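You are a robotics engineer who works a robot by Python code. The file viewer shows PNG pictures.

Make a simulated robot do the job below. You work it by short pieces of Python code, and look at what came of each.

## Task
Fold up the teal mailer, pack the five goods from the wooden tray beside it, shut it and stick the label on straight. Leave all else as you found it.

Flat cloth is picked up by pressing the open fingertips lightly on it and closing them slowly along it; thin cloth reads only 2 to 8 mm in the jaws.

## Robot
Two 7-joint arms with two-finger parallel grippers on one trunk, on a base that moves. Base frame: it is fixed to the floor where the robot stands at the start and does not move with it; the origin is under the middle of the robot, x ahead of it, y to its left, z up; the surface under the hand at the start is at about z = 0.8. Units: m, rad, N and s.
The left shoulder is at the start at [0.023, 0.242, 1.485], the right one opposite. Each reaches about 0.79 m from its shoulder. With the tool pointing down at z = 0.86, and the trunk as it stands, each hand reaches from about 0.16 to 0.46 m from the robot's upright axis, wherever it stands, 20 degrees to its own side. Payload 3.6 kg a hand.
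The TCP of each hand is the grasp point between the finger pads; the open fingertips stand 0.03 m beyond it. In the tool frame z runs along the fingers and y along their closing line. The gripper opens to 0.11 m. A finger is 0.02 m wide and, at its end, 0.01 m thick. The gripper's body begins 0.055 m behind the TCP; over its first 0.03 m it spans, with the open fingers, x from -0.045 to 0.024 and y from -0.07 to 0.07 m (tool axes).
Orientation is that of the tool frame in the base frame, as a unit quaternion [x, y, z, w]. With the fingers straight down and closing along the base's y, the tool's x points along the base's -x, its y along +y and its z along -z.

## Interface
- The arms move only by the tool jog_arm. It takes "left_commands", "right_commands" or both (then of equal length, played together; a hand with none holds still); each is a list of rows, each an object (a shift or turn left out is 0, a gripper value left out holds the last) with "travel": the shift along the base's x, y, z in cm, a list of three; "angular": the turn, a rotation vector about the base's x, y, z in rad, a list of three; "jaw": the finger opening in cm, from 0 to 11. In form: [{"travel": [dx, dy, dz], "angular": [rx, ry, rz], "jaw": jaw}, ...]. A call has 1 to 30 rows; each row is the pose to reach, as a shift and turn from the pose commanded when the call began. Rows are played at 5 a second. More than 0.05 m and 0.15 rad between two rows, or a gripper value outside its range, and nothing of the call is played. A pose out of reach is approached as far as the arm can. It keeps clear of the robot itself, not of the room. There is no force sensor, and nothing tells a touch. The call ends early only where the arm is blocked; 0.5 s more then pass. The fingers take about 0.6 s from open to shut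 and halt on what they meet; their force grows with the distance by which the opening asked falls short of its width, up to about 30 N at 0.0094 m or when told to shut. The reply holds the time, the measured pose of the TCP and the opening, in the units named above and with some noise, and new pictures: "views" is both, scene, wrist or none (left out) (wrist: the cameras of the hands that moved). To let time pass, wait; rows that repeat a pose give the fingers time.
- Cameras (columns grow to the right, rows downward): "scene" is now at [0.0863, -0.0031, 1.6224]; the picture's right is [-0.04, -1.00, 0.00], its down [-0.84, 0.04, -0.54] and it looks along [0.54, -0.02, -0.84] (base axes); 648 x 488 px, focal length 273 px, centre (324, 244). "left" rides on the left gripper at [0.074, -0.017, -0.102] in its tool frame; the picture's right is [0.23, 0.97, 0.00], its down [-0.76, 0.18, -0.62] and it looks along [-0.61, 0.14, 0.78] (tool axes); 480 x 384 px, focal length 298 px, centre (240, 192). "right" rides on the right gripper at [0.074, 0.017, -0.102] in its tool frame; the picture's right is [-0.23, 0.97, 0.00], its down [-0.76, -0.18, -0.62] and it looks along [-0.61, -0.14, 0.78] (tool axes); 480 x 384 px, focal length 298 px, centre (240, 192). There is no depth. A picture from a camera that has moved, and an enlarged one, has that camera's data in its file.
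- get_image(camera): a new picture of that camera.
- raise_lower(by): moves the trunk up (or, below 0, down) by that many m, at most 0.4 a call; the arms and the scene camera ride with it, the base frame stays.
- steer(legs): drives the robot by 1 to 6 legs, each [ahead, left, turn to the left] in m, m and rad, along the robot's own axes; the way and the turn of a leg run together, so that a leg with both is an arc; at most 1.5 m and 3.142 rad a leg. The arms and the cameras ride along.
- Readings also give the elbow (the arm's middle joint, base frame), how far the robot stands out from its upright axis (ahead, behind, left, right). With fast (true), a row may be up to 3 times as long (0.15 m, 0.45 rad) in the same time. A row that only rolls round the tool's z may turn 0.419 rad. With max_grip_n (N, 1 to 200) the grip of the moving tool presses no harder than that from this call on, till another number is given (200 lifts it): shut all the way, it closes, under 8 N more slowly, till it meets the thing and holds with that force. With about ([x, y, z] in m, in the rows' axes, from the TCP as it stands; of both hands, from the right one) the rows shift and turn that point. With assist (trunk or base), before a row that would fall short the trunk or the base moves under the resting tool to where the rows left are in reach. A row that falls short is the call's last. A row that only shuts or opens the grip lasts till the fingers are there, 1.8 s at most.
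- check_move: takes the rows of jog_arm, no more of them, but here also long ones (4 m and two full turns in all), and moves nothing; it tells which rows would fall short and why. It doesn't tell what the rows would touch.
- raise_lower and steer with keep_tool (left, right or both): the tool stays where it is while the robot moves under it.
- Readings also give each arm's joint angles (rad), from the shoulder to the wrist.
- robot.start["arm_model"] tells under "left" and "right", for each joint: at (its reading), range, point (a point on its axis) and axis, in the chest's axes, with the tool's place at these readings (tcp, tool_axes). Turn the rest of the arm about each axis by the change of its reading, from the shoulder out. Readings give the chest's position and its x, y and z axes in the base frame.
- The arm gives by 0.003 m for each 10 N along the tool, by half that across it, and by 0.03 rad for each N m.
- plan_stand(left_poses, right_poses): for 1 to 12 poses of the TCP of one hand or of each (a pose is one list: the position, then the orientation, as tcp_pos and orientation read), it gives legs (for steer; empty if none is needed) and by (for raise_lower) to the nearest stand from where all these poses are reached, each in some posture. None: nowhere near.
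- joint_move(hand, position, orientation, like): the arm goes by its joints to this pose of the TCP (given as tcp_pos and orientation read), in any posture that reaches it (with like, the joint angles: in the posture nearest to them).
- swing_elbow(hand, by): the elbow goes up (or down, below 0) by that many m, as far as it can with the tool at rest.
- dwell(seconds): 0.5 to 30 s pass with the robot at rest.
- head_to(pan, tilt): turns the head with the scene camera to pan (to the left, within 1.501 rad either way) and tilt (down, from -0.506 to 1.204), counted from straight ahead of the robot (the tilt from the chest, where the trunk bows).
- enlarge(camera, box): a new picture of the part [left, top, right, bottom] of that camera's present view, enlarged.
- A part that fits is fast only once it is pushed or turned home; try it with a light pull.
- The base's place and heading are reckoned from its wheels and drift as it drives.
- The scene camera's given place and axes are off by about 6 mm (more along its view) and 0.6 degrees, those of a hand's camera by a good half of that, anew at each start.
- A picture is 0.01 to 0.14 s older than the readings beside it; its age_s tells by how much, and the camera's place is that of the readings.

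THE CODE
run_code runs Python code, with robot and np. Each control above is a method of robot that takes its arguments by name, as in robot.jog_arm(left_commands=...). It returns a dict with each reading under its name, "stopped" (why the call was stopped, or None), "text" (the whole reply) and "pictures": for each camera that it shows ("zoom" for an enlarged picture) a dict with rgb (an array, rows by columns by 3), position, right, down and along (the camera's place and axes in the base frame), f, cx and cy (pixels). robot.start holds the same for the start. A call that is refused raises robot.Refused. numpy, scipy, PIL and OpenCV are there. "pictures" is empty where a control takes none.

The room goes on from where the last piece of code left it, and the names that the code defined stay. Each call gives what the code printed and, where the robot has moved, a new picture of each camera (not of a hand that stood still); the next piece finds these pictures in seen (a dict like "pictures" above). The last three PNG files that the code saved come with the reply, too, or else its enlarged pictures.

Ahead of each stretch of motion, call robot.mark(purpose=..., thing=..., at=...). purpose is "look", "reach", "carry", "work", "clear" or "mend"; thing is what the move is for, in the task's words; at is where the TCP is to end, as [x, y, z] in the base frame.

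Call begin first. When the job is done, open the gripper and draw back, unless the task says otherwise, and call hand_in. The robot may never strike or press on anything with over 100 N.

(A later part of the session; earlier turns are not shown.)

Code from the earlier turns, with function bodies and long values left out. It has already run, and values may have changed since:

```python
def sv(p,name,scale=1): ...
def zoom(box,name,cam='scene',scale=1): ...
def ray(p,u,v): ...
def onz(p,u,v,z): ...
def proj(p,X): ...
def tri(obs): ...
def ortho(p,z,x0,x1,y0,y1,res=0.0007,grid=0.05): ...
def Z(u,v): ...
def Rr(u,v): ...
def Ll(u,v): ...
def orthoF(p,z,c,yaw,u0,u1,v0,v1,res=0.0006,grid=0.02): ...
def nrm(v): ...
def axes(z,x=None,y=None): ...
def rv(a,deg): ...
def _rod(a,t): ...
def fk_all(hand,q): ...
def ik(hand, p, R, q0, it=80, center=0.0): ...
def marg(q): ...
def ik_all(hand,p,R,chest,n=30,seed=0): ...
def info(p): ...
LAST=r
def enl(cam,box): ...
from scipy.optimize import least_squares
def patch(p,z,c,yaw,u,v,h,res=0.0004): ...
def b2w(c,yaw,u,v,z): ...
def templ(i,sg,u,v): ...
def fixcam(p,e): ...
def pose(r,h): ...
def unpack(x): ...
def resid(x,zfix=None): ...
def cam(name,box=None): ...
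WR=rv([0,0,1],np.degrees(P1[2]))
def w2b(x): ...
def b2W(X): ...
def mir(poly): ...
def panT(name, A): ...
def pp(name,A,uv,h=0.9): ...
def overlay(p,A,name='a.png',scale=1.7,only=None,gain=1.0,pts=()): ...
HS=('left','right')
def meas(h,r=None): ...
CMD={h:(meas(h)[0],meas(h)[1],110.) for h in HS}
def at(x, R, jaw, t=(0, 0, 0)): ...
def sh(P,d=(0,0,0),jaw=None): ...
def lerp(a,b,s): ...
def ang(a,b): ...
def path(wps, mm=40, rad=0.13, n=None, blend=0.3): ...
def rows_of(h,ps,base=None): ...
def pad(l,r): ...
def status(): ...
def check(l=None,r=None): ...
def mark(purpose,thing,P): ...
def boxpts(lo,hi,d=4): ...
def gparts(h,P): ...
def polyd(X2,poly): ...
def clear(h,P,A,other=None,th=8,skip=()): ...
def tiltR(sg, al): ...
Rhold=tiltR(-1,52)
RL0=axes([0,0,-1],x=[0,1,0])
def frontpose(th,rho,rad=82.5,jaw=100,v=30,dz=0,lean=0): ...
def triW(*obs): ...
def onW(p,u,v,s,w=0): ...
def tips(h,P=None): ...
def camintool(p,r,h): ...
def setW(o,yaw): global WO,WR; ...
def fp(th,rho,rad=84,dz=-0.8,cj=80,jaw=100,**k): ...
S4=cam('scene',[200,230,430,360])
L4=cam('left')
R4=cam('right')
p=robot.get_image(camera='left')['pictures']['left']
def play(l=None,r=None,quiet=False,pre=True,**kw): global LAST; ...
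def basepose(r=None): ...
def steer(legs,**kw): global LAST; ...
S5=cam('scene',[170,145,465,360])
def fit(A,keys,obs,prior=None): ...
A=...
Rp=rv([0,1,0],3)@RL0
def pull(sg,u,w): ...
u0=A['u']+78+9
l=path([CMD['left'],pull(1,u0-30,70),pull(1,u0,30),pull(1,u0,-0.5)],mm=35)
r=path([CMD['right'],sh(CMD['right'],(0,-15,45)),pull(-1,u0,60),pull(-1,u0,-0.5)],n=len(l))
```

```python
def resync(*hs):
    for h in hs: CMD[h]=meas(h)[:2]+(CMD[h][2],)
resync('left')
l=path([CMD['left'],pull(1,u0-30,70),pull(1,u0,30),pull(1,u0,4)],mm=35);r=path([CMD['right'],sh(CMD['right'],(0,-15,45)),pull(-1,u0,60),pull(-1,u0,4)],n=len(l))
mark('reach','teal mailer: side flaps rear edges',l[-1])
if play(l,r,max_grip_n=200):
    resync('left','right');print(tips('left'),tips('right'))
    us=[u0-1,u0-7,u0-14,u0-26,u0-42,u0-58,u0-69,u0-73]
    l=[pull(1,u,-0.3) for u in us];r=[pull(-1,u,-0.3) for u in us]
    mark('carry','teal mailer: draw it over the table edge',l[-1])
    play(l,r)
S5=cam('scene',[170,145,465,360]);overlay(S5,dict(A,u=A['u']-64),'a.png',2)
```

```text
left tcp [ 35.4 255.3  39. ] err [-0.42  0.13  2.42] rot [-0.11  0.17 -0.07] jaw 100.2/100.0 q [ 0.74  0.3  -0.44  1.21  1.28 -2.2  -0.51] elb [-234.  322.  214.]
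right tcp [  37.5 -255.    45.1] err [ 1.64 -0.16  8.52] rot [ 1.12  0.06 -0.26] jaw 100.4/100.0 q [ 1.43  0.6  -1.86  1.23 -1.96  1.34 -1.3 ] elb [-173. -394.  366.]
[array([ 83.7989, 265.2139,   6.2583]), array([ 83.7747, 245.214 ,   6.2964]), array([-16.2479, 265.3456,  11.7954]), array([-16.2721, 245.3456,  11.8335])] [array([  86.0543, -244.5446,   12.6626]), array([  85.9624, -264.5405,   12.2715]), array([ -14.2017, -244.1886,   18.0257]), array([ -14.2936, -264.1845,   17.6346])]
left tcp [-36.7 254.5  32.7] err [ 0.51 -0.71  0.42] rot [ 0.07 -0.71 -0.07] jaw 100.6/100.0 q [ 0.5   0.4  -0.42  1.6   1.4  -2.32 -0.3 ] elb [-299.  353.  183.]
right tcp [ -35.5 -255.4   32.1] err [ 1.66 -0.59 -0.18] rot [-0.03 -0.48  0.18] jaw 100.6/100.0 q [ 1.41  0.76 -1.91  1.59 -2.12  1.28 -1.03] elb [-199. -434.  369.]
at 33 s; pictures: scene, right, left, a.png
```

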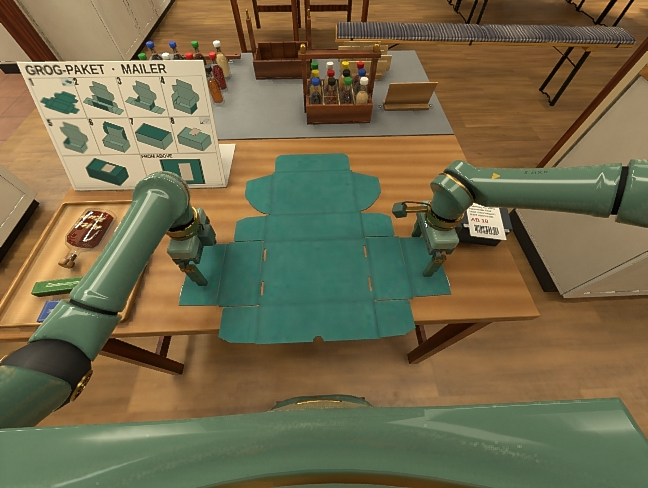

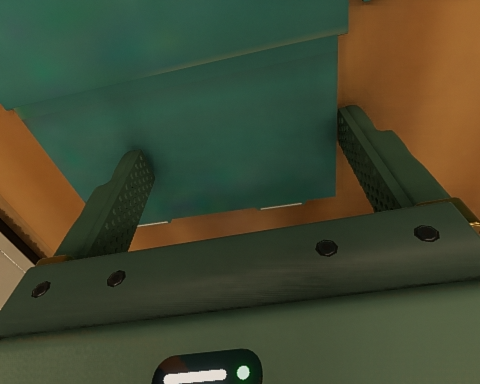

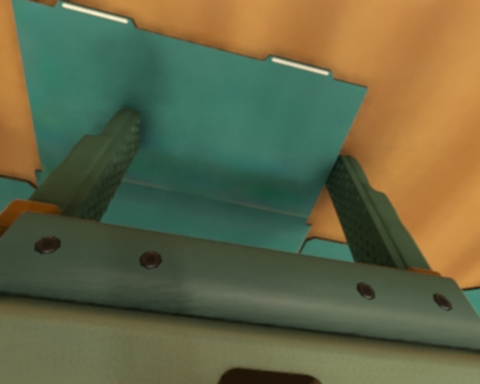

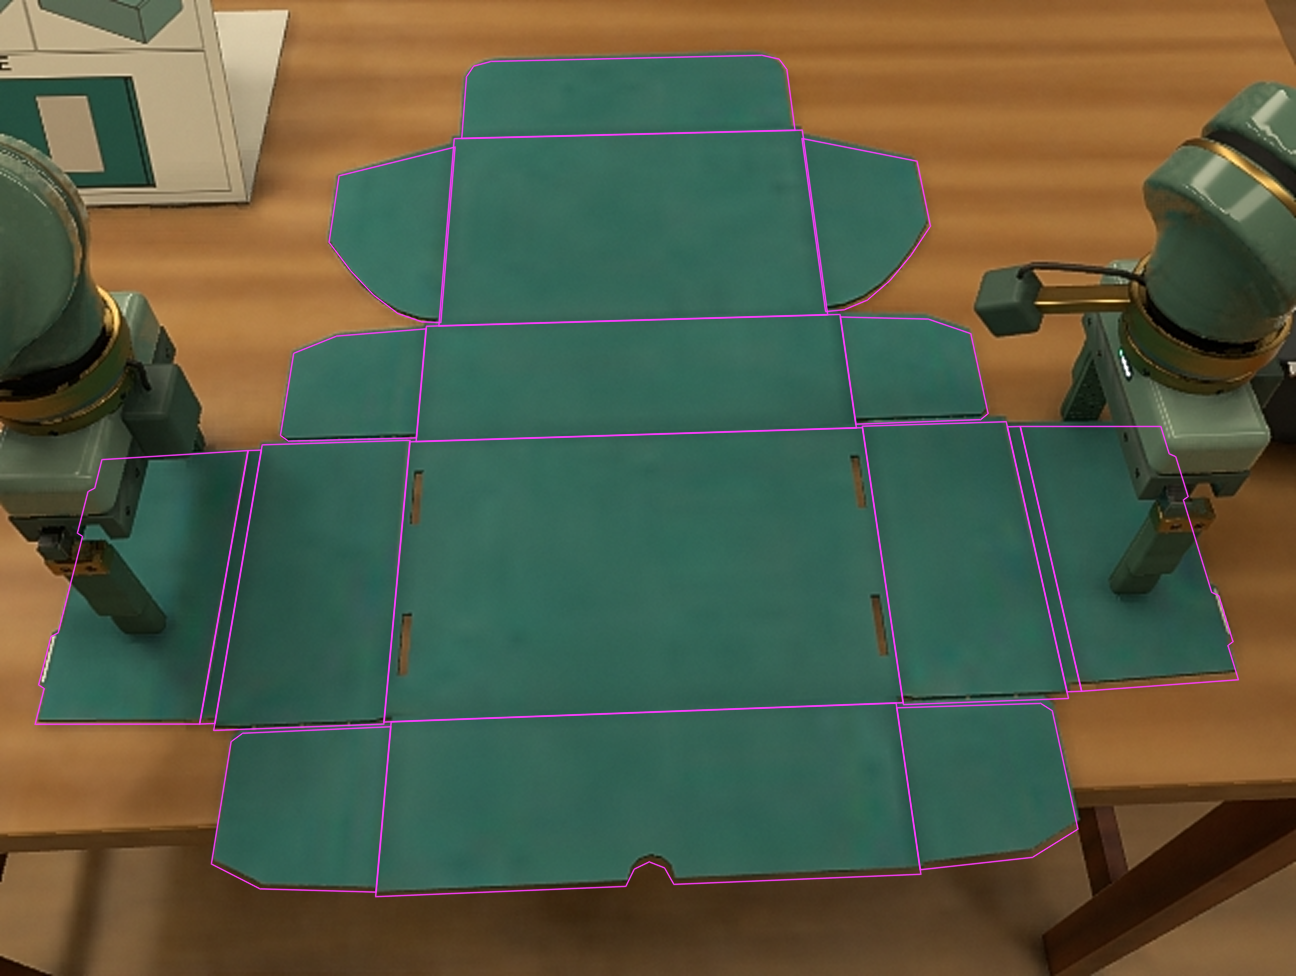

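```python
A=fit(A,['u','v','yaw'],[(S5,37,720,2,'iL',(-76.5,298.6)),(S5,1235,672,2,'iR',(-76.5,-298.6)),(S5,338,173,2,'dL',(291.5,190.5)),(S5,917,158,2,'dR',(291.5,-190.5)),(S5,1076,821,2,'eFR',(-147,-201.5)),(S5,212,859,2,'eFL',(-147,201.5))])
def inbox(P,A_=None):
    R,t=panT('base',A_ or A);return (R@P[0]+t,R@P[1],P[2])
def fw(th,rho,rad,s,jaw,v=30,off=0):
    # point s mm up the near pad lies on the wall's outer face, rad from the crease
    t=np.radians(th);R=rv([0,1,0],-rho)@RL0
    x=np.array([-82-rad*np.cos(t)-(0.9+off)*np.sin(t),v,0.9+rad*np.sin(t)-(0.9+off)*np.cos(t)])
    return inbox(at(x,R,jaw,(0,-jaw/2,30-s)))
HOLD=inbox(at([42,3,1.8],Rhold,50,(-10,0,30)))
pre=fw(0,17,89,20,110)
l=path([CMD['left'],sh(CMD['left'],(0,-10,45)),sh(pre,(-5,10,65)),pre],mm=38)
r=path([CMD['right'],sh(CMD['right'],(0,20,45)),sh(HOLD,(0,-15,35)),sh(HOLD,(0,0,-3))],n=len(l))+[sh(HOLD,(0,0,-6))]
FOLD=[fw(0,17,82,20,110),fw(4,17,81.5,20,110),fw(12,18,81.5,20,110),fw(24,20,81.5,20,105),fw(38,22,81.5,20,95),fw(52,22,81.5,20,82),fw(68,22,81.5,20,68),fw(84,17,62,0,55),fw(98,12,62,0,45),fw(108,8,62,0,40),fw(115,6,62,0,40)]
check(l+FOLD,r)
for a,b in zip(*pad(l,r)[:2]): print(clear('left',a,A,b),clear('right',b,A))
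for P,th in zip(FOLD,(0,4,12,24,38,52,68,84,98,108,115)): print(th,clear('left',P,dict(A,F=th),HOLD))
```

```text
{'u': -64.0, 'v': 0.4, 'yaw': -0.1} res mm [ 0.  -0.3  0.3  0.6  0.6  0.  -1.6 -0.2 -0.   0.5  0.6 -0.3]
check 21 rows: every row is in reach
{} {}
{} {}
{} {}
{} {}
{} {}
{} {}
{} {}
{} {}
{} {}
{'f-|F': 5.6} {'f+|base': -0.7, 'f-|base': -0.7, 'f+|B': 4.1, 'f+|table': -1.2, 'f-|table': -1.2}
{'f-|F': 5.6} {'f+|base': -0.7, 'f-|base': -0.7, 'f+|B': 4.1, 'f+|table': -4.2, 'f-|table': -4.2}
0 {'f-|F': 0.1}
4 {'f-|F': 0.1}
12 {'f-|F': -0.1}
24 {'f-|F': -0.2}
38 {'f-|F': -0.2}
52 {'f-|F': 0.1}
68 {'f-|F': -0.0}
84 {'f-|F': -0.0}
98 {'f-|F': -0.0}
108 {'f-|F': -0.0}
115 {'f-|F': 0.0, 'body|other cam': 20.8}
at 33 s; pictures: scene
```

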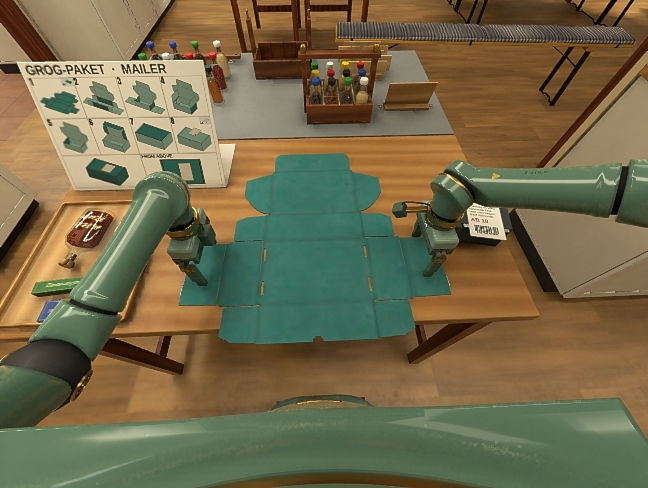

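```python
pre=fw(0,17,95,20,110)
l=path([CMD['left'],sh(CMD['left'],(0,-10,45)),sh(pre,(-8,10,65)),pre],mm=38)
r=path([CMD['right'],sh(CMD['right'],(0,20,45)),sh(HOLD,(0,-15,35)),sh(HOLD,(0,0,-3))],n=len(l))+[sh(HOLD,(0,0,-6))]
l=l+[fw(0,17,86,20,110)]
mark('reach','teal mailer: front wall',l[-1])
if play(l,r):
    mark('work','teal mailer: front wall',FOLD[5])
    play(FOLD[:6])
S5=cam('scene',[190,200,445,360]);overlay(S5,dict(A,F=52),'a.png',2)
```

```text
left tcp [-182.4   29.2   24. ] err [-0.08 -1.39 -1.64] rot [0.08 0.16 0.07] jaw 108.2/110.0 q [ 0.44  0.28 -1.21  2.    0.91 -2.19  0.44] elb [-322.  301.  155.]
right tcp [-20.1 -12.2  27.9] err [1.91 1.98 5.75] rot [ 0.71 -0.19  0.01] jaw 50.3/50.0 q [ 0.94  0.45 -1.38  1.28 -1.45  0.82 -1.49] elb [-214. -351.  249.]
left tcp [-164.8   29.1   86.5] err [-2.23 -1.5  -2.7 ] rot [-0.15 -0.16  0.02] jaw 82.4/82.0 q [ 0.45  0.22 -1.11  2.13  1.03 -2.47  0.54] elb [-315.  284.  155.]
right tcp [-20.6 -12.8  28.2] err [1.44 1.36 6.05] rot [ 0.93 -0.17 -0.  ] jaw 50.3/50.0 q [ 0.94  0.45 -1.38  1.28 -1.45  0.82 -1.5 ] elb [-215. -352.  247.]
at 37 s; pictures: scene, right, left, a.png
```

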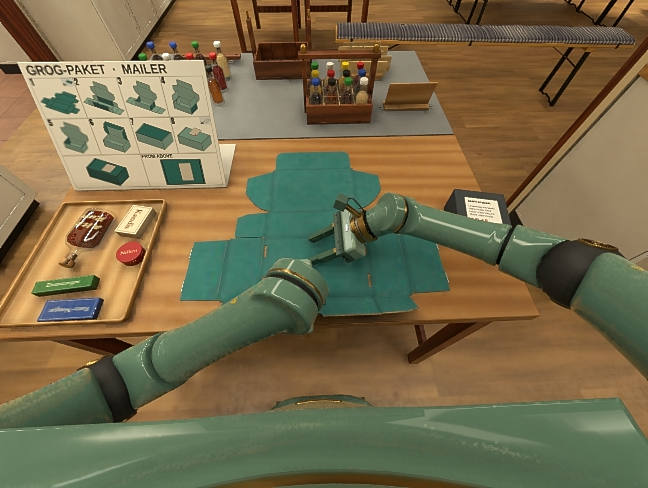

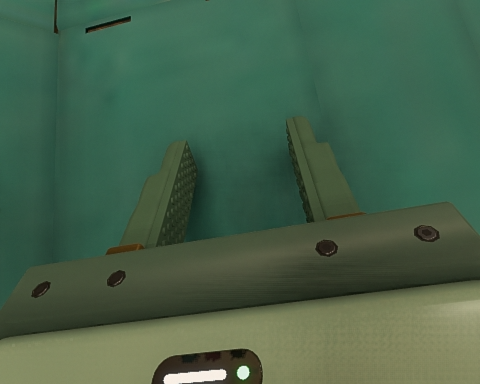

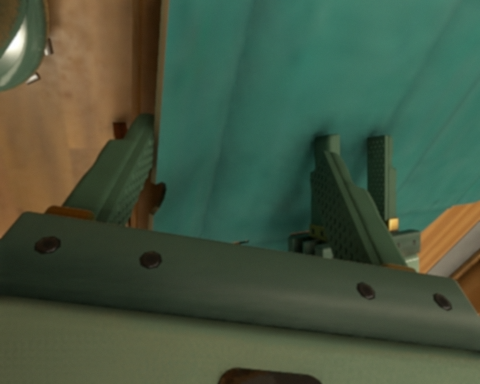

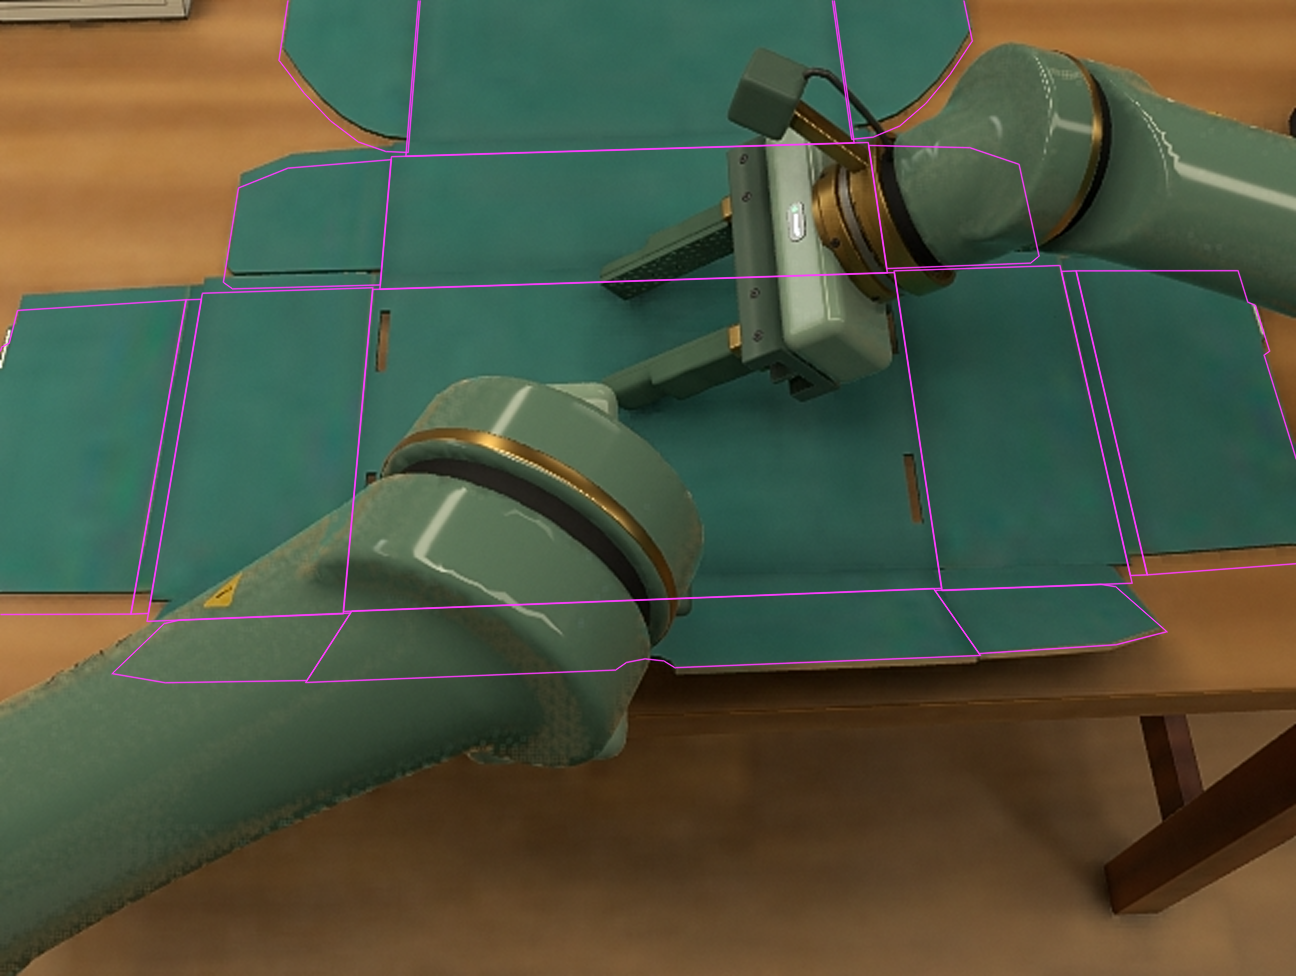

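```python
A=fit(dict(A,F=48),['u','v','yaw','F'],[(S5,22,296,2,'iL',(76.5,298.6)),(S5,241,174,2,'eBL',(147,201.5)),(S5,407,138,2,'dL',(167,116.5)),(S5,1163,628,2,'eFR',(-147,-201.5)),(S5,977,659,2,'F',(-164,-125)),(S5,912,488,2,'base',(-43,-122)),(S5,383,341,2,'base',(43,122))])
L5=cam('left',[60,40,300,232]);overlay(L5,A,'a.png',2.4,pts=tips('left'),gain=1.4)
overlay(cam('right'),A,'b.png',2.4,pts=tips('right'))
print(tips('left'),pp('F',A,(-164,30),0))
```

```text
{'u': -55.1, 'v': 0.1, 'yaw': 0.1, 'F': 44.0} res mm [ 0.1 -0.1 -0.   0.2  0.8  0.5 -0.8  0.4  0.3 -0.3  0.5 -0.8 -0.7  0.4]
[array([-115.3098,   38.9648,   74.228 ]), array([-115.3392,   18.9649,   74.2795]), array([-191.625 ,   38.9971,   43.1514]), array([-191.6544,   18.9971,   43.2029])] [-196.7632   29.8528   57.2146]
at 37 s; pictures: a.png, b.png
```

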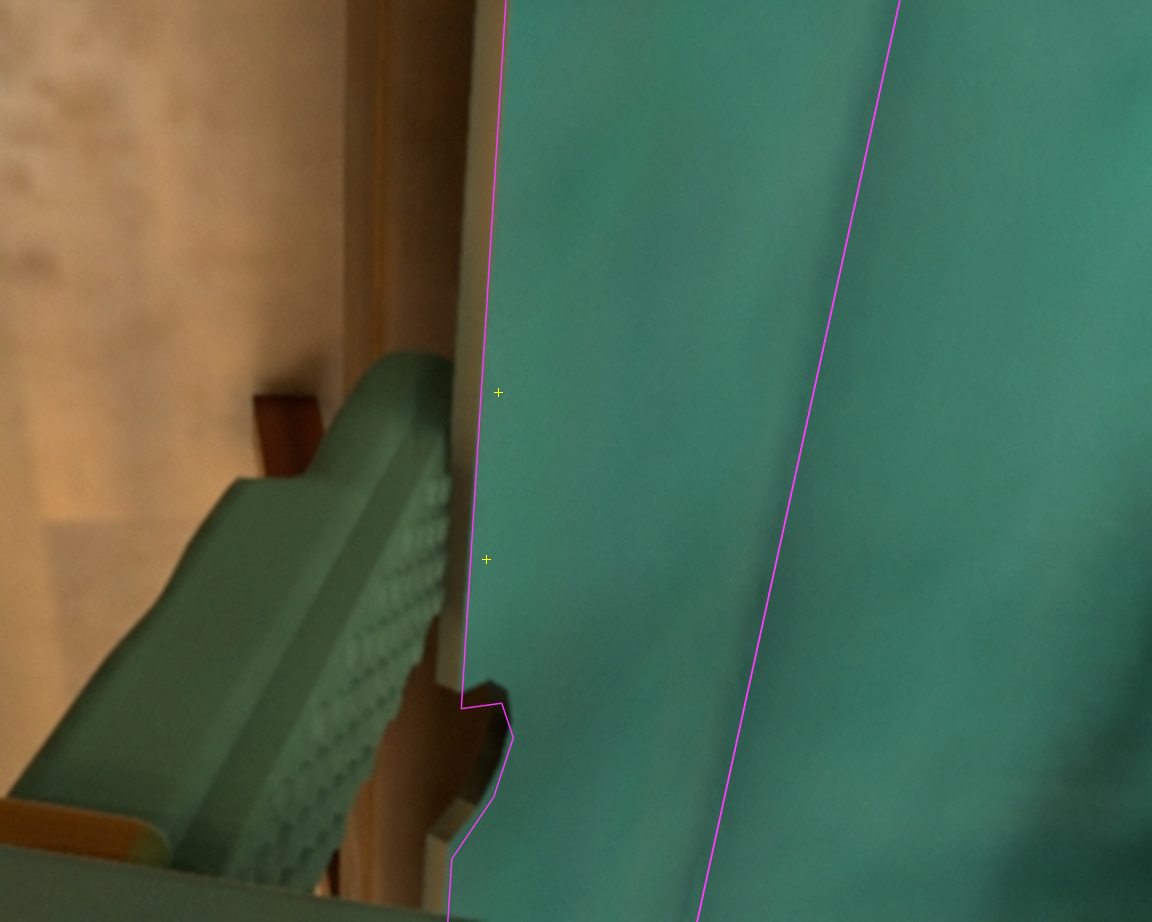

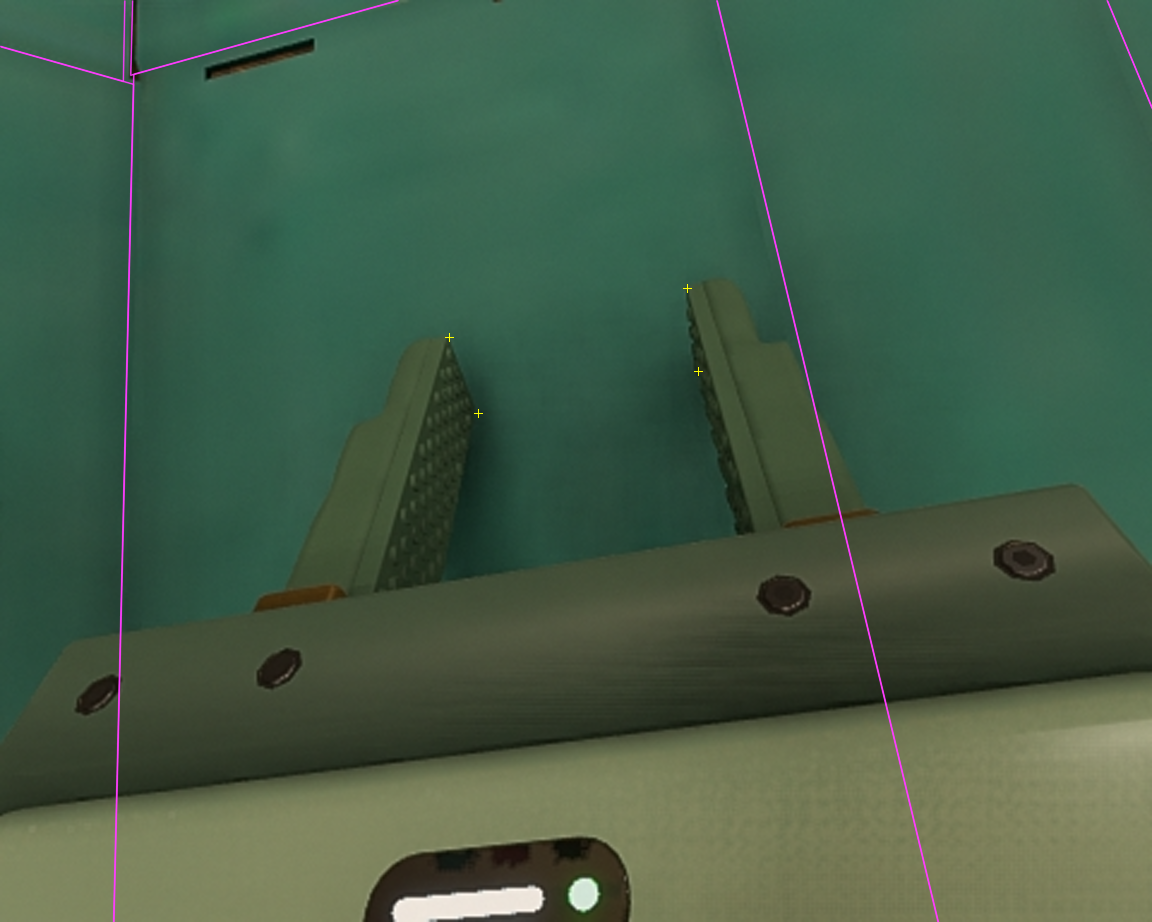

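```python
F2=[fw(46,22,81.5,16,82),fw(48,22,81.5,17,82),fw(58,22,81.5,19,76),fw(70,22,81.5,20,66),fw(84,17,62,0,55),fw(98,12,62,0,45),fw(108,8,62,0,40),fw(116,6,62,0,40)]
H2=sh(CMD['right'],(0,0,-6))
mark('work','teal mailer: front wall',F2[-1])
play(F2,[H2])
S5=cam('scene',[190,200,445,360]);overlay(S5,dict(A,F=116),'a.png',2)
overlay(cam('left'),dict(A,F=116),'b.png',2.4,pts=tips('left'));overlay(cam('right'),dict(A,F=116),'c.png',2.4,pts=tips('left'))
```

```text
left tcp [-97.3  29.7  88.7] err [-3.26 -0.33 -0.25] rot [-0.14 -0.05 -0.11] jaw 40.2/40.0 q [ 0.64  0.13 -0.92  1.8   1.45 -2.52  0.46] elb [-257.  260.  181.]
right tcp [-19.4 -12.3  29.4] err [ 2.66  1.84 13.25] rot [ 1.66 -0.16 -0.22] jaw 50.3/50.0 q [ 0.93  0.45 -1.36  1.26 -1.43  0.82 -1.52] elb [-216. -352.  247.]
at 39 s; pictures: scene, left, a.png, b.png, c.png
```

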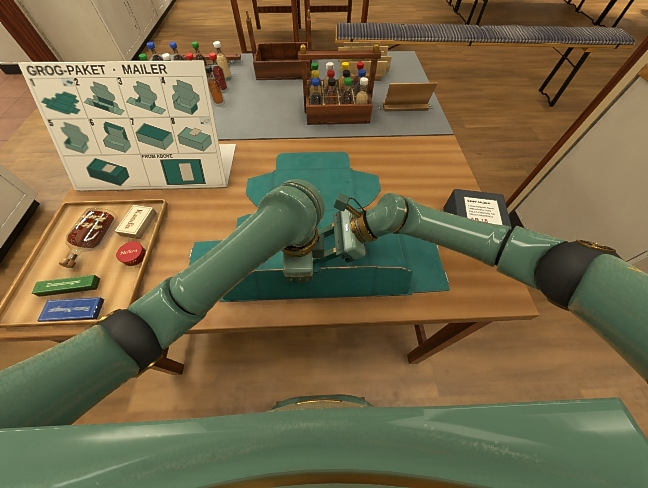

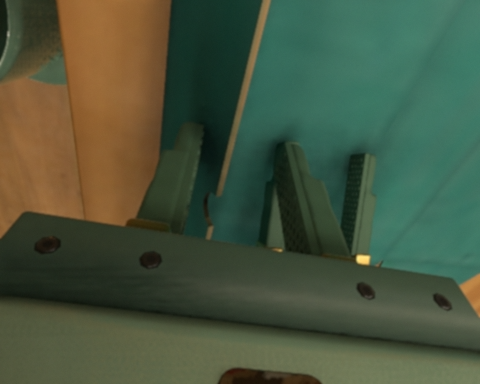

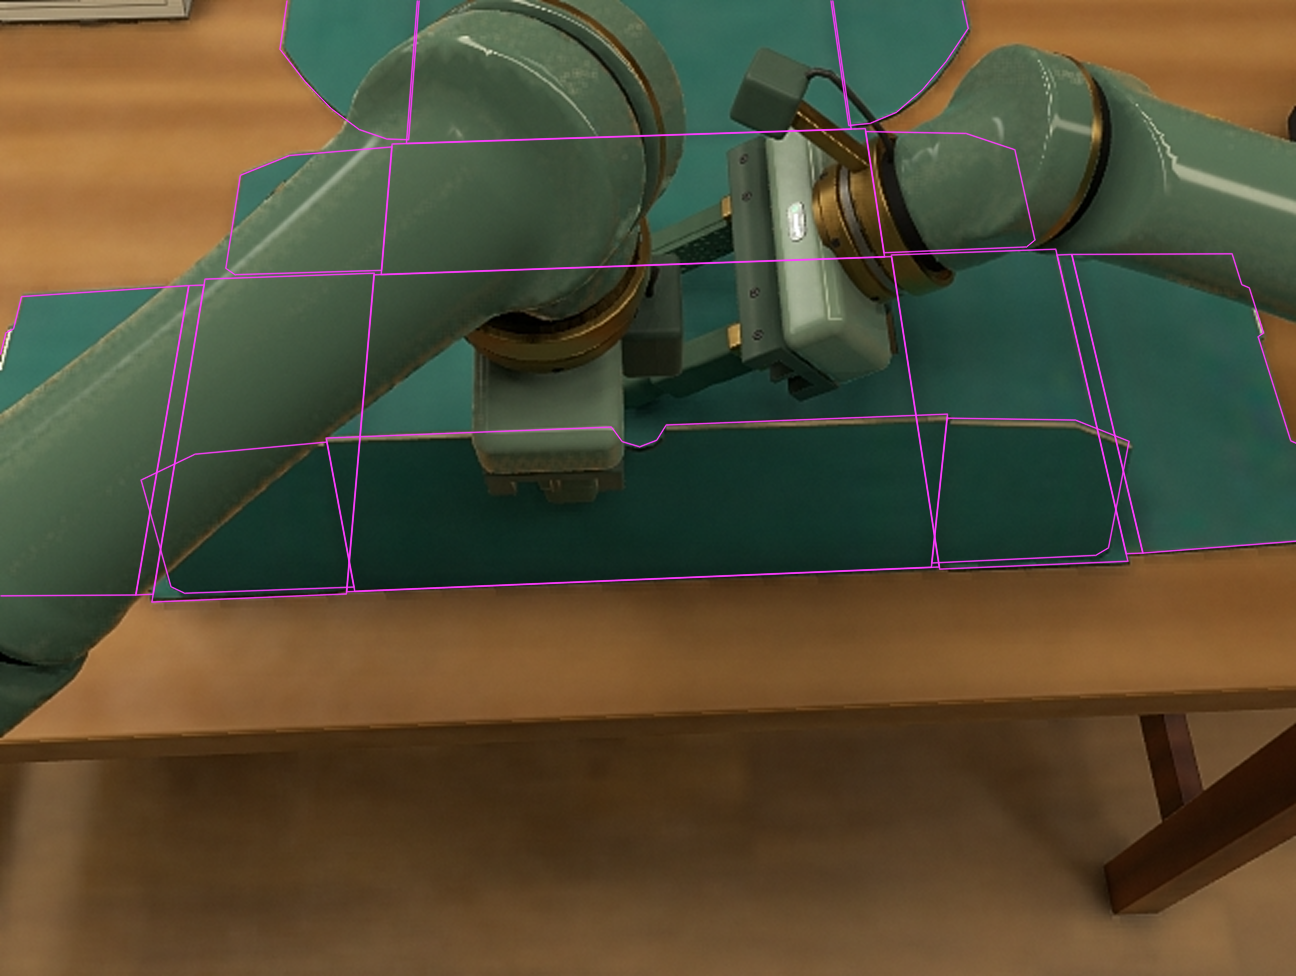

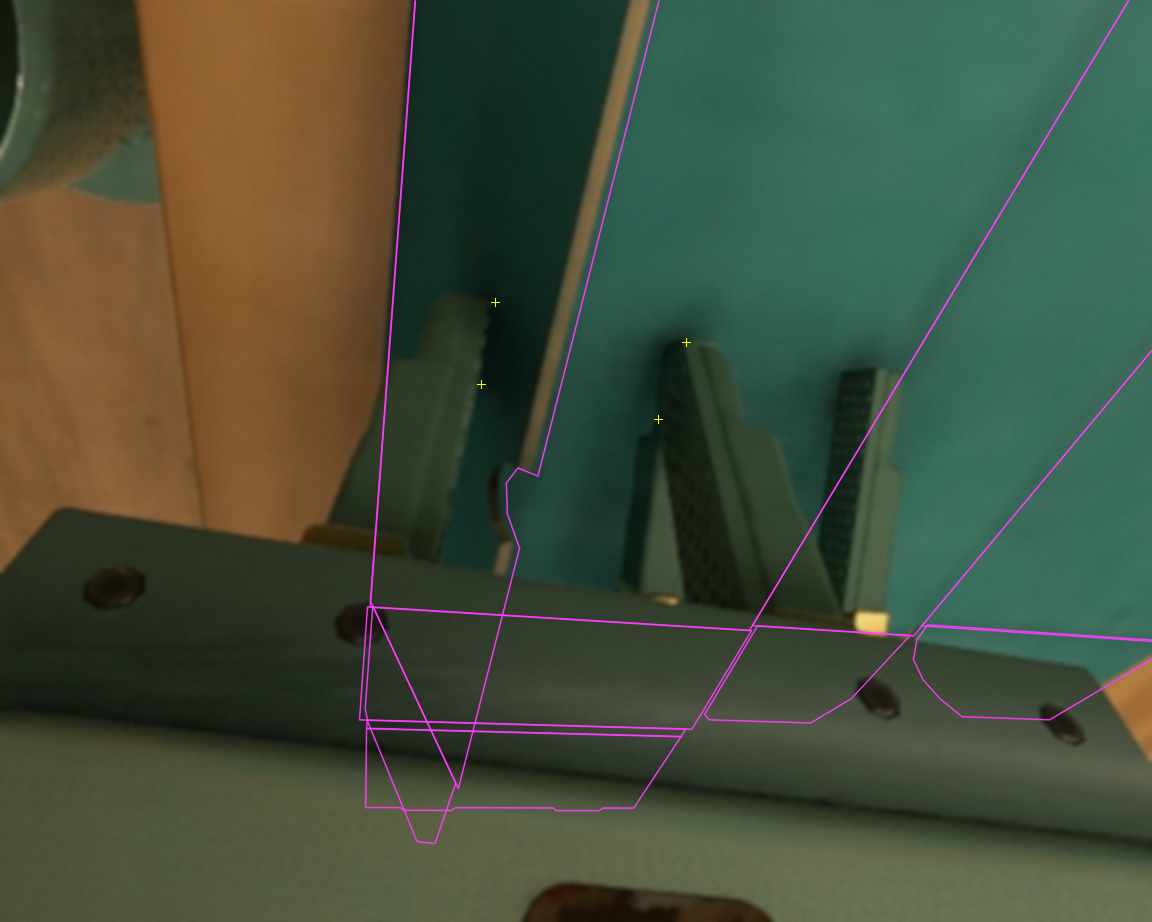

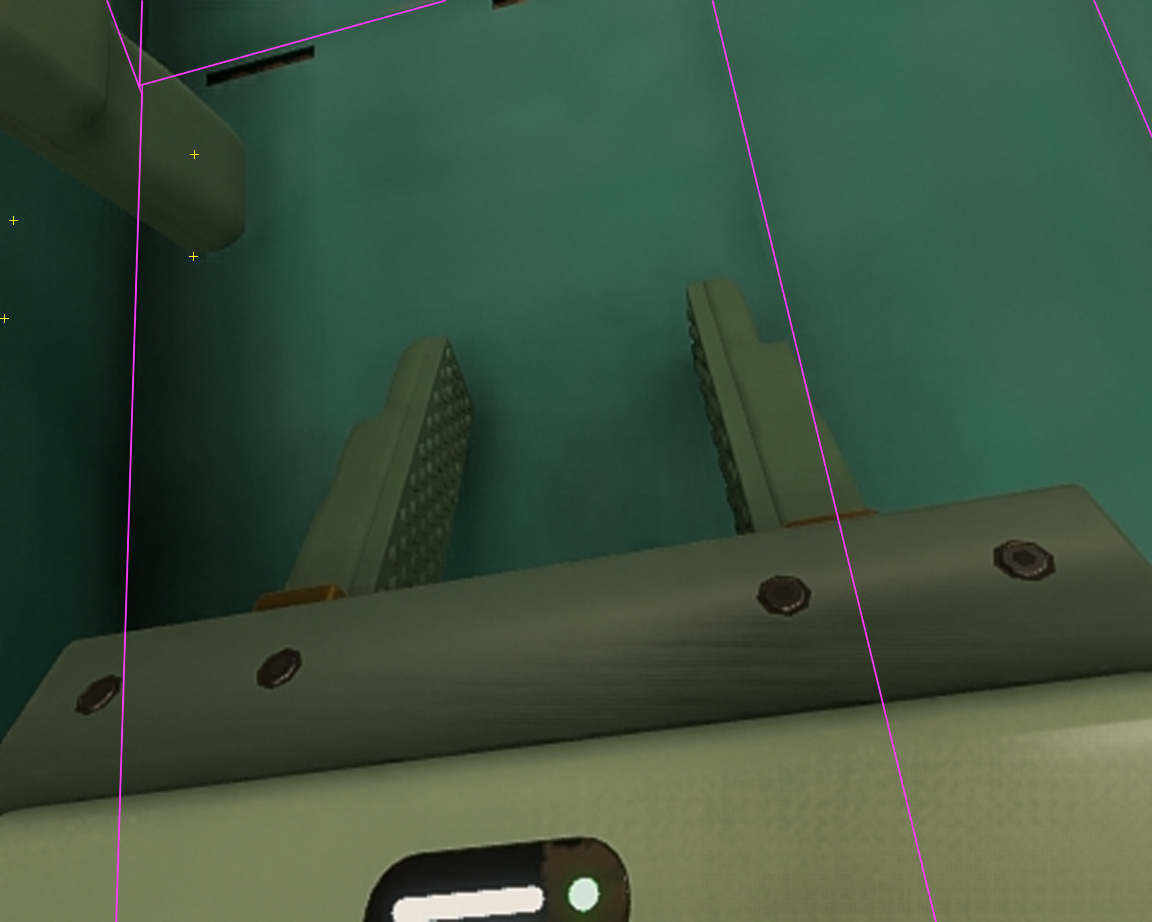

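```python
l=[fw(104,6,62,0,44),fw(90,5,60,0,50),fw(78,4,58,0,56),fw(72,3,58,0,60)]
mark('work','teal mailer: front wall',l[-1])
play(l)
S5=cam('scene',[190,200,445,360]);overlay(S5,dict(A,F=90),'a.png',2)
L5=cam('left');overlay(L5,dict(A,F=90),'b.png',2.4,pts=tips('left'))
```

```text
left tcp [-128.7   28.5   86.5] err [-1.14 -1.49 -0.81] rot [ 0.27 -0.15 -0.17] jaw 59.5/60.0 q [ 0.71  0.22 -1.07  1.88  1.59 -2.48  0.62] elb [-247.  284.  195.]
right tcp [-19.1 -12.3  29.4] err [ 2.97  1.81 13.25] rot [ 1.66 -0.16 -0.22] jaw 50.3/50.0 q [ 0.93  0.45 -1.36  1.26 -1.43  0.82 -1.52] elb [-216. -352.  247.]
at 41 s; pictures: scene, left, a.png, b.png
```

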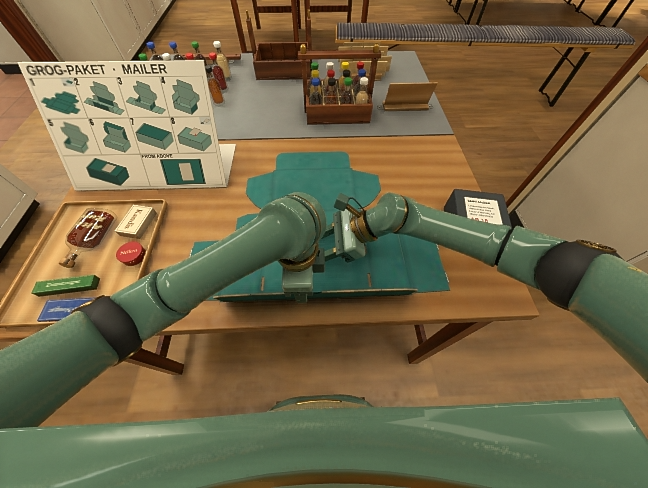

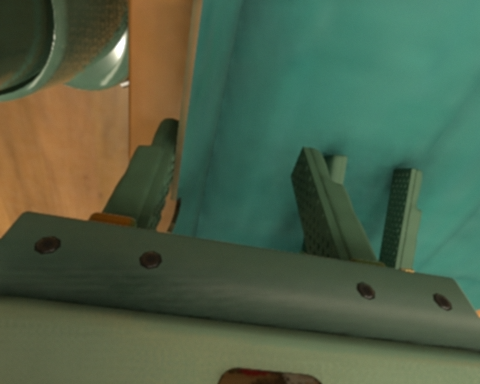

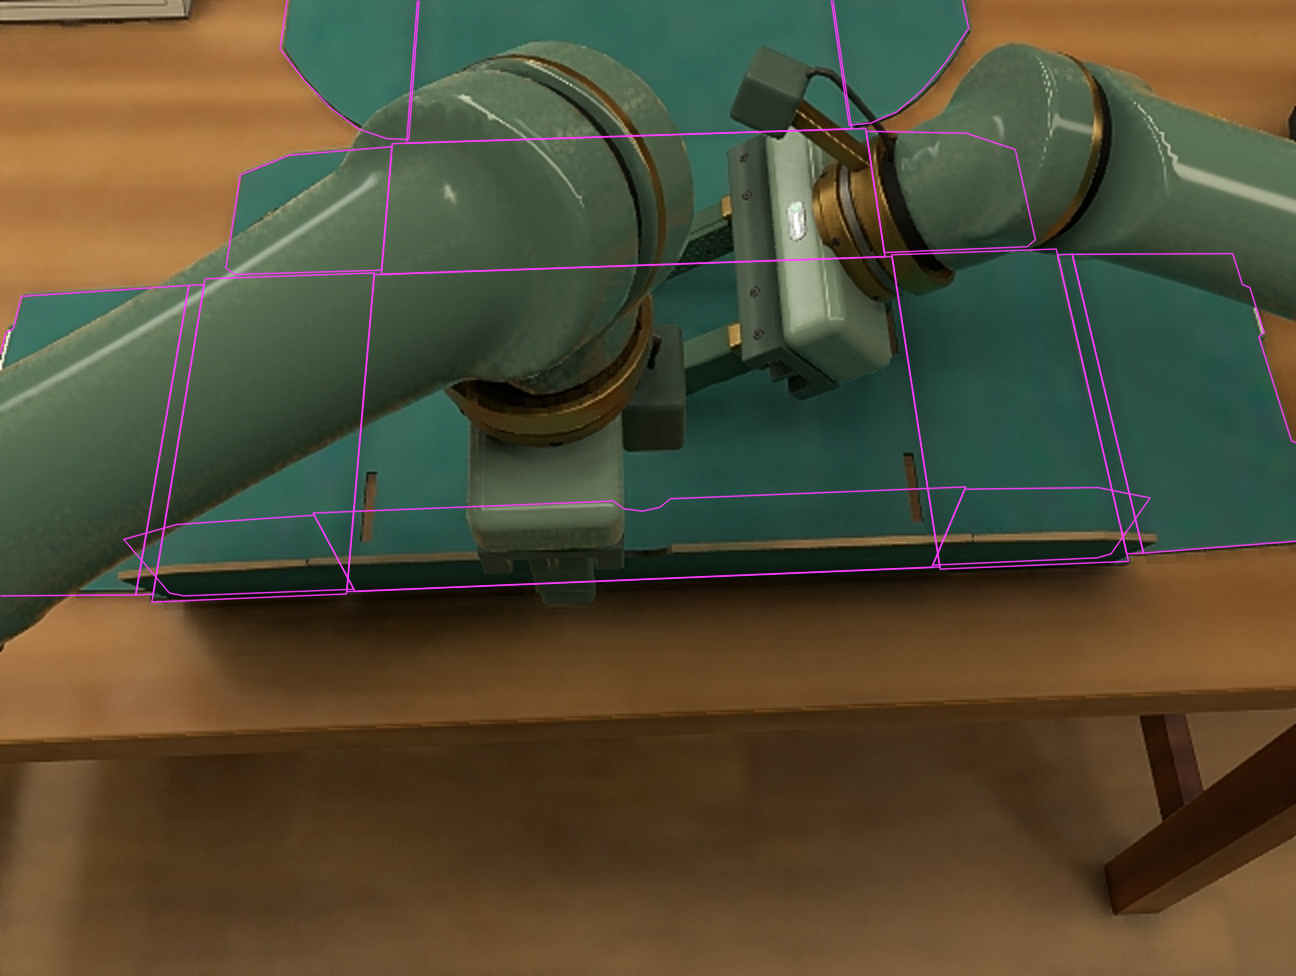

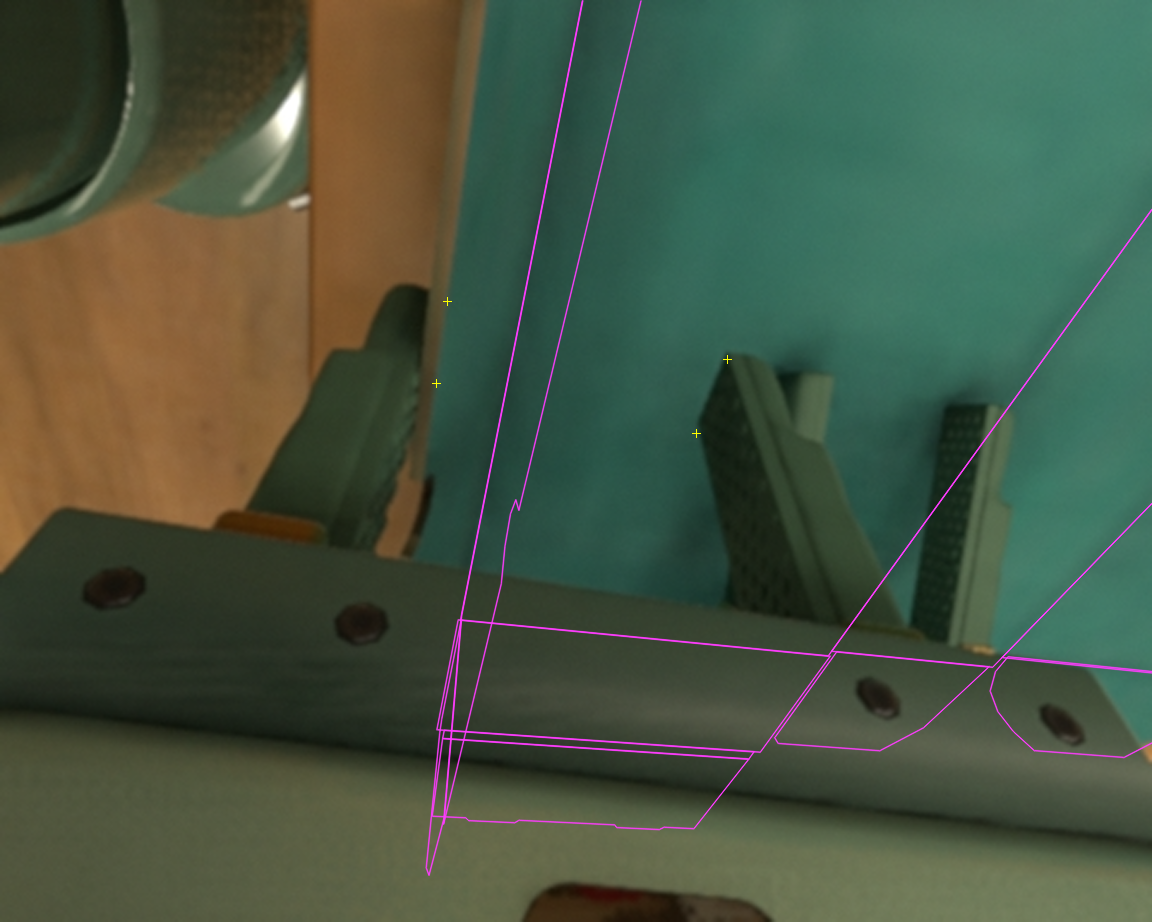

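```python
l=[fw(68,6,82,24,64),fw(58,10,82.5,24,70),fw(48,13,83,24,76),fw(42,15,83,24,80)]
mark('work','teal mailer: front wall',l[-1])
play(l)
S5=cam('scene',[190,200,445,360]);overlay(S5,dict(A,F=60),'a.png',2)
L5=cam('left');overlay(L5,dict(A,F=60),'b.png',2.4,pts=tips('left'))
```

```text
left tcp [-162.1   29.5   70.5] err [ 0.23 -0.45 -1.42] rot [ 0.05 -0.37  0.05] jaw 79.7/80.0 q [ 0.59  0.26 -1.2   2.05  1.22 -2.39  0.62] elb [-279.  298.  173.]
right tcp [-19.1 -12.3  29.4] err [ 2.97  1.81 13.25] rot [ 1.66 -0.16 -0.22] jaw 50.0/50.0 q [ 0.93  0.45 -1.36  1.26 -1.43  0.82 -1.52] elb [-216. -352.  247.]
at 42 s; pictures: scene, left, a.png, b.png
```

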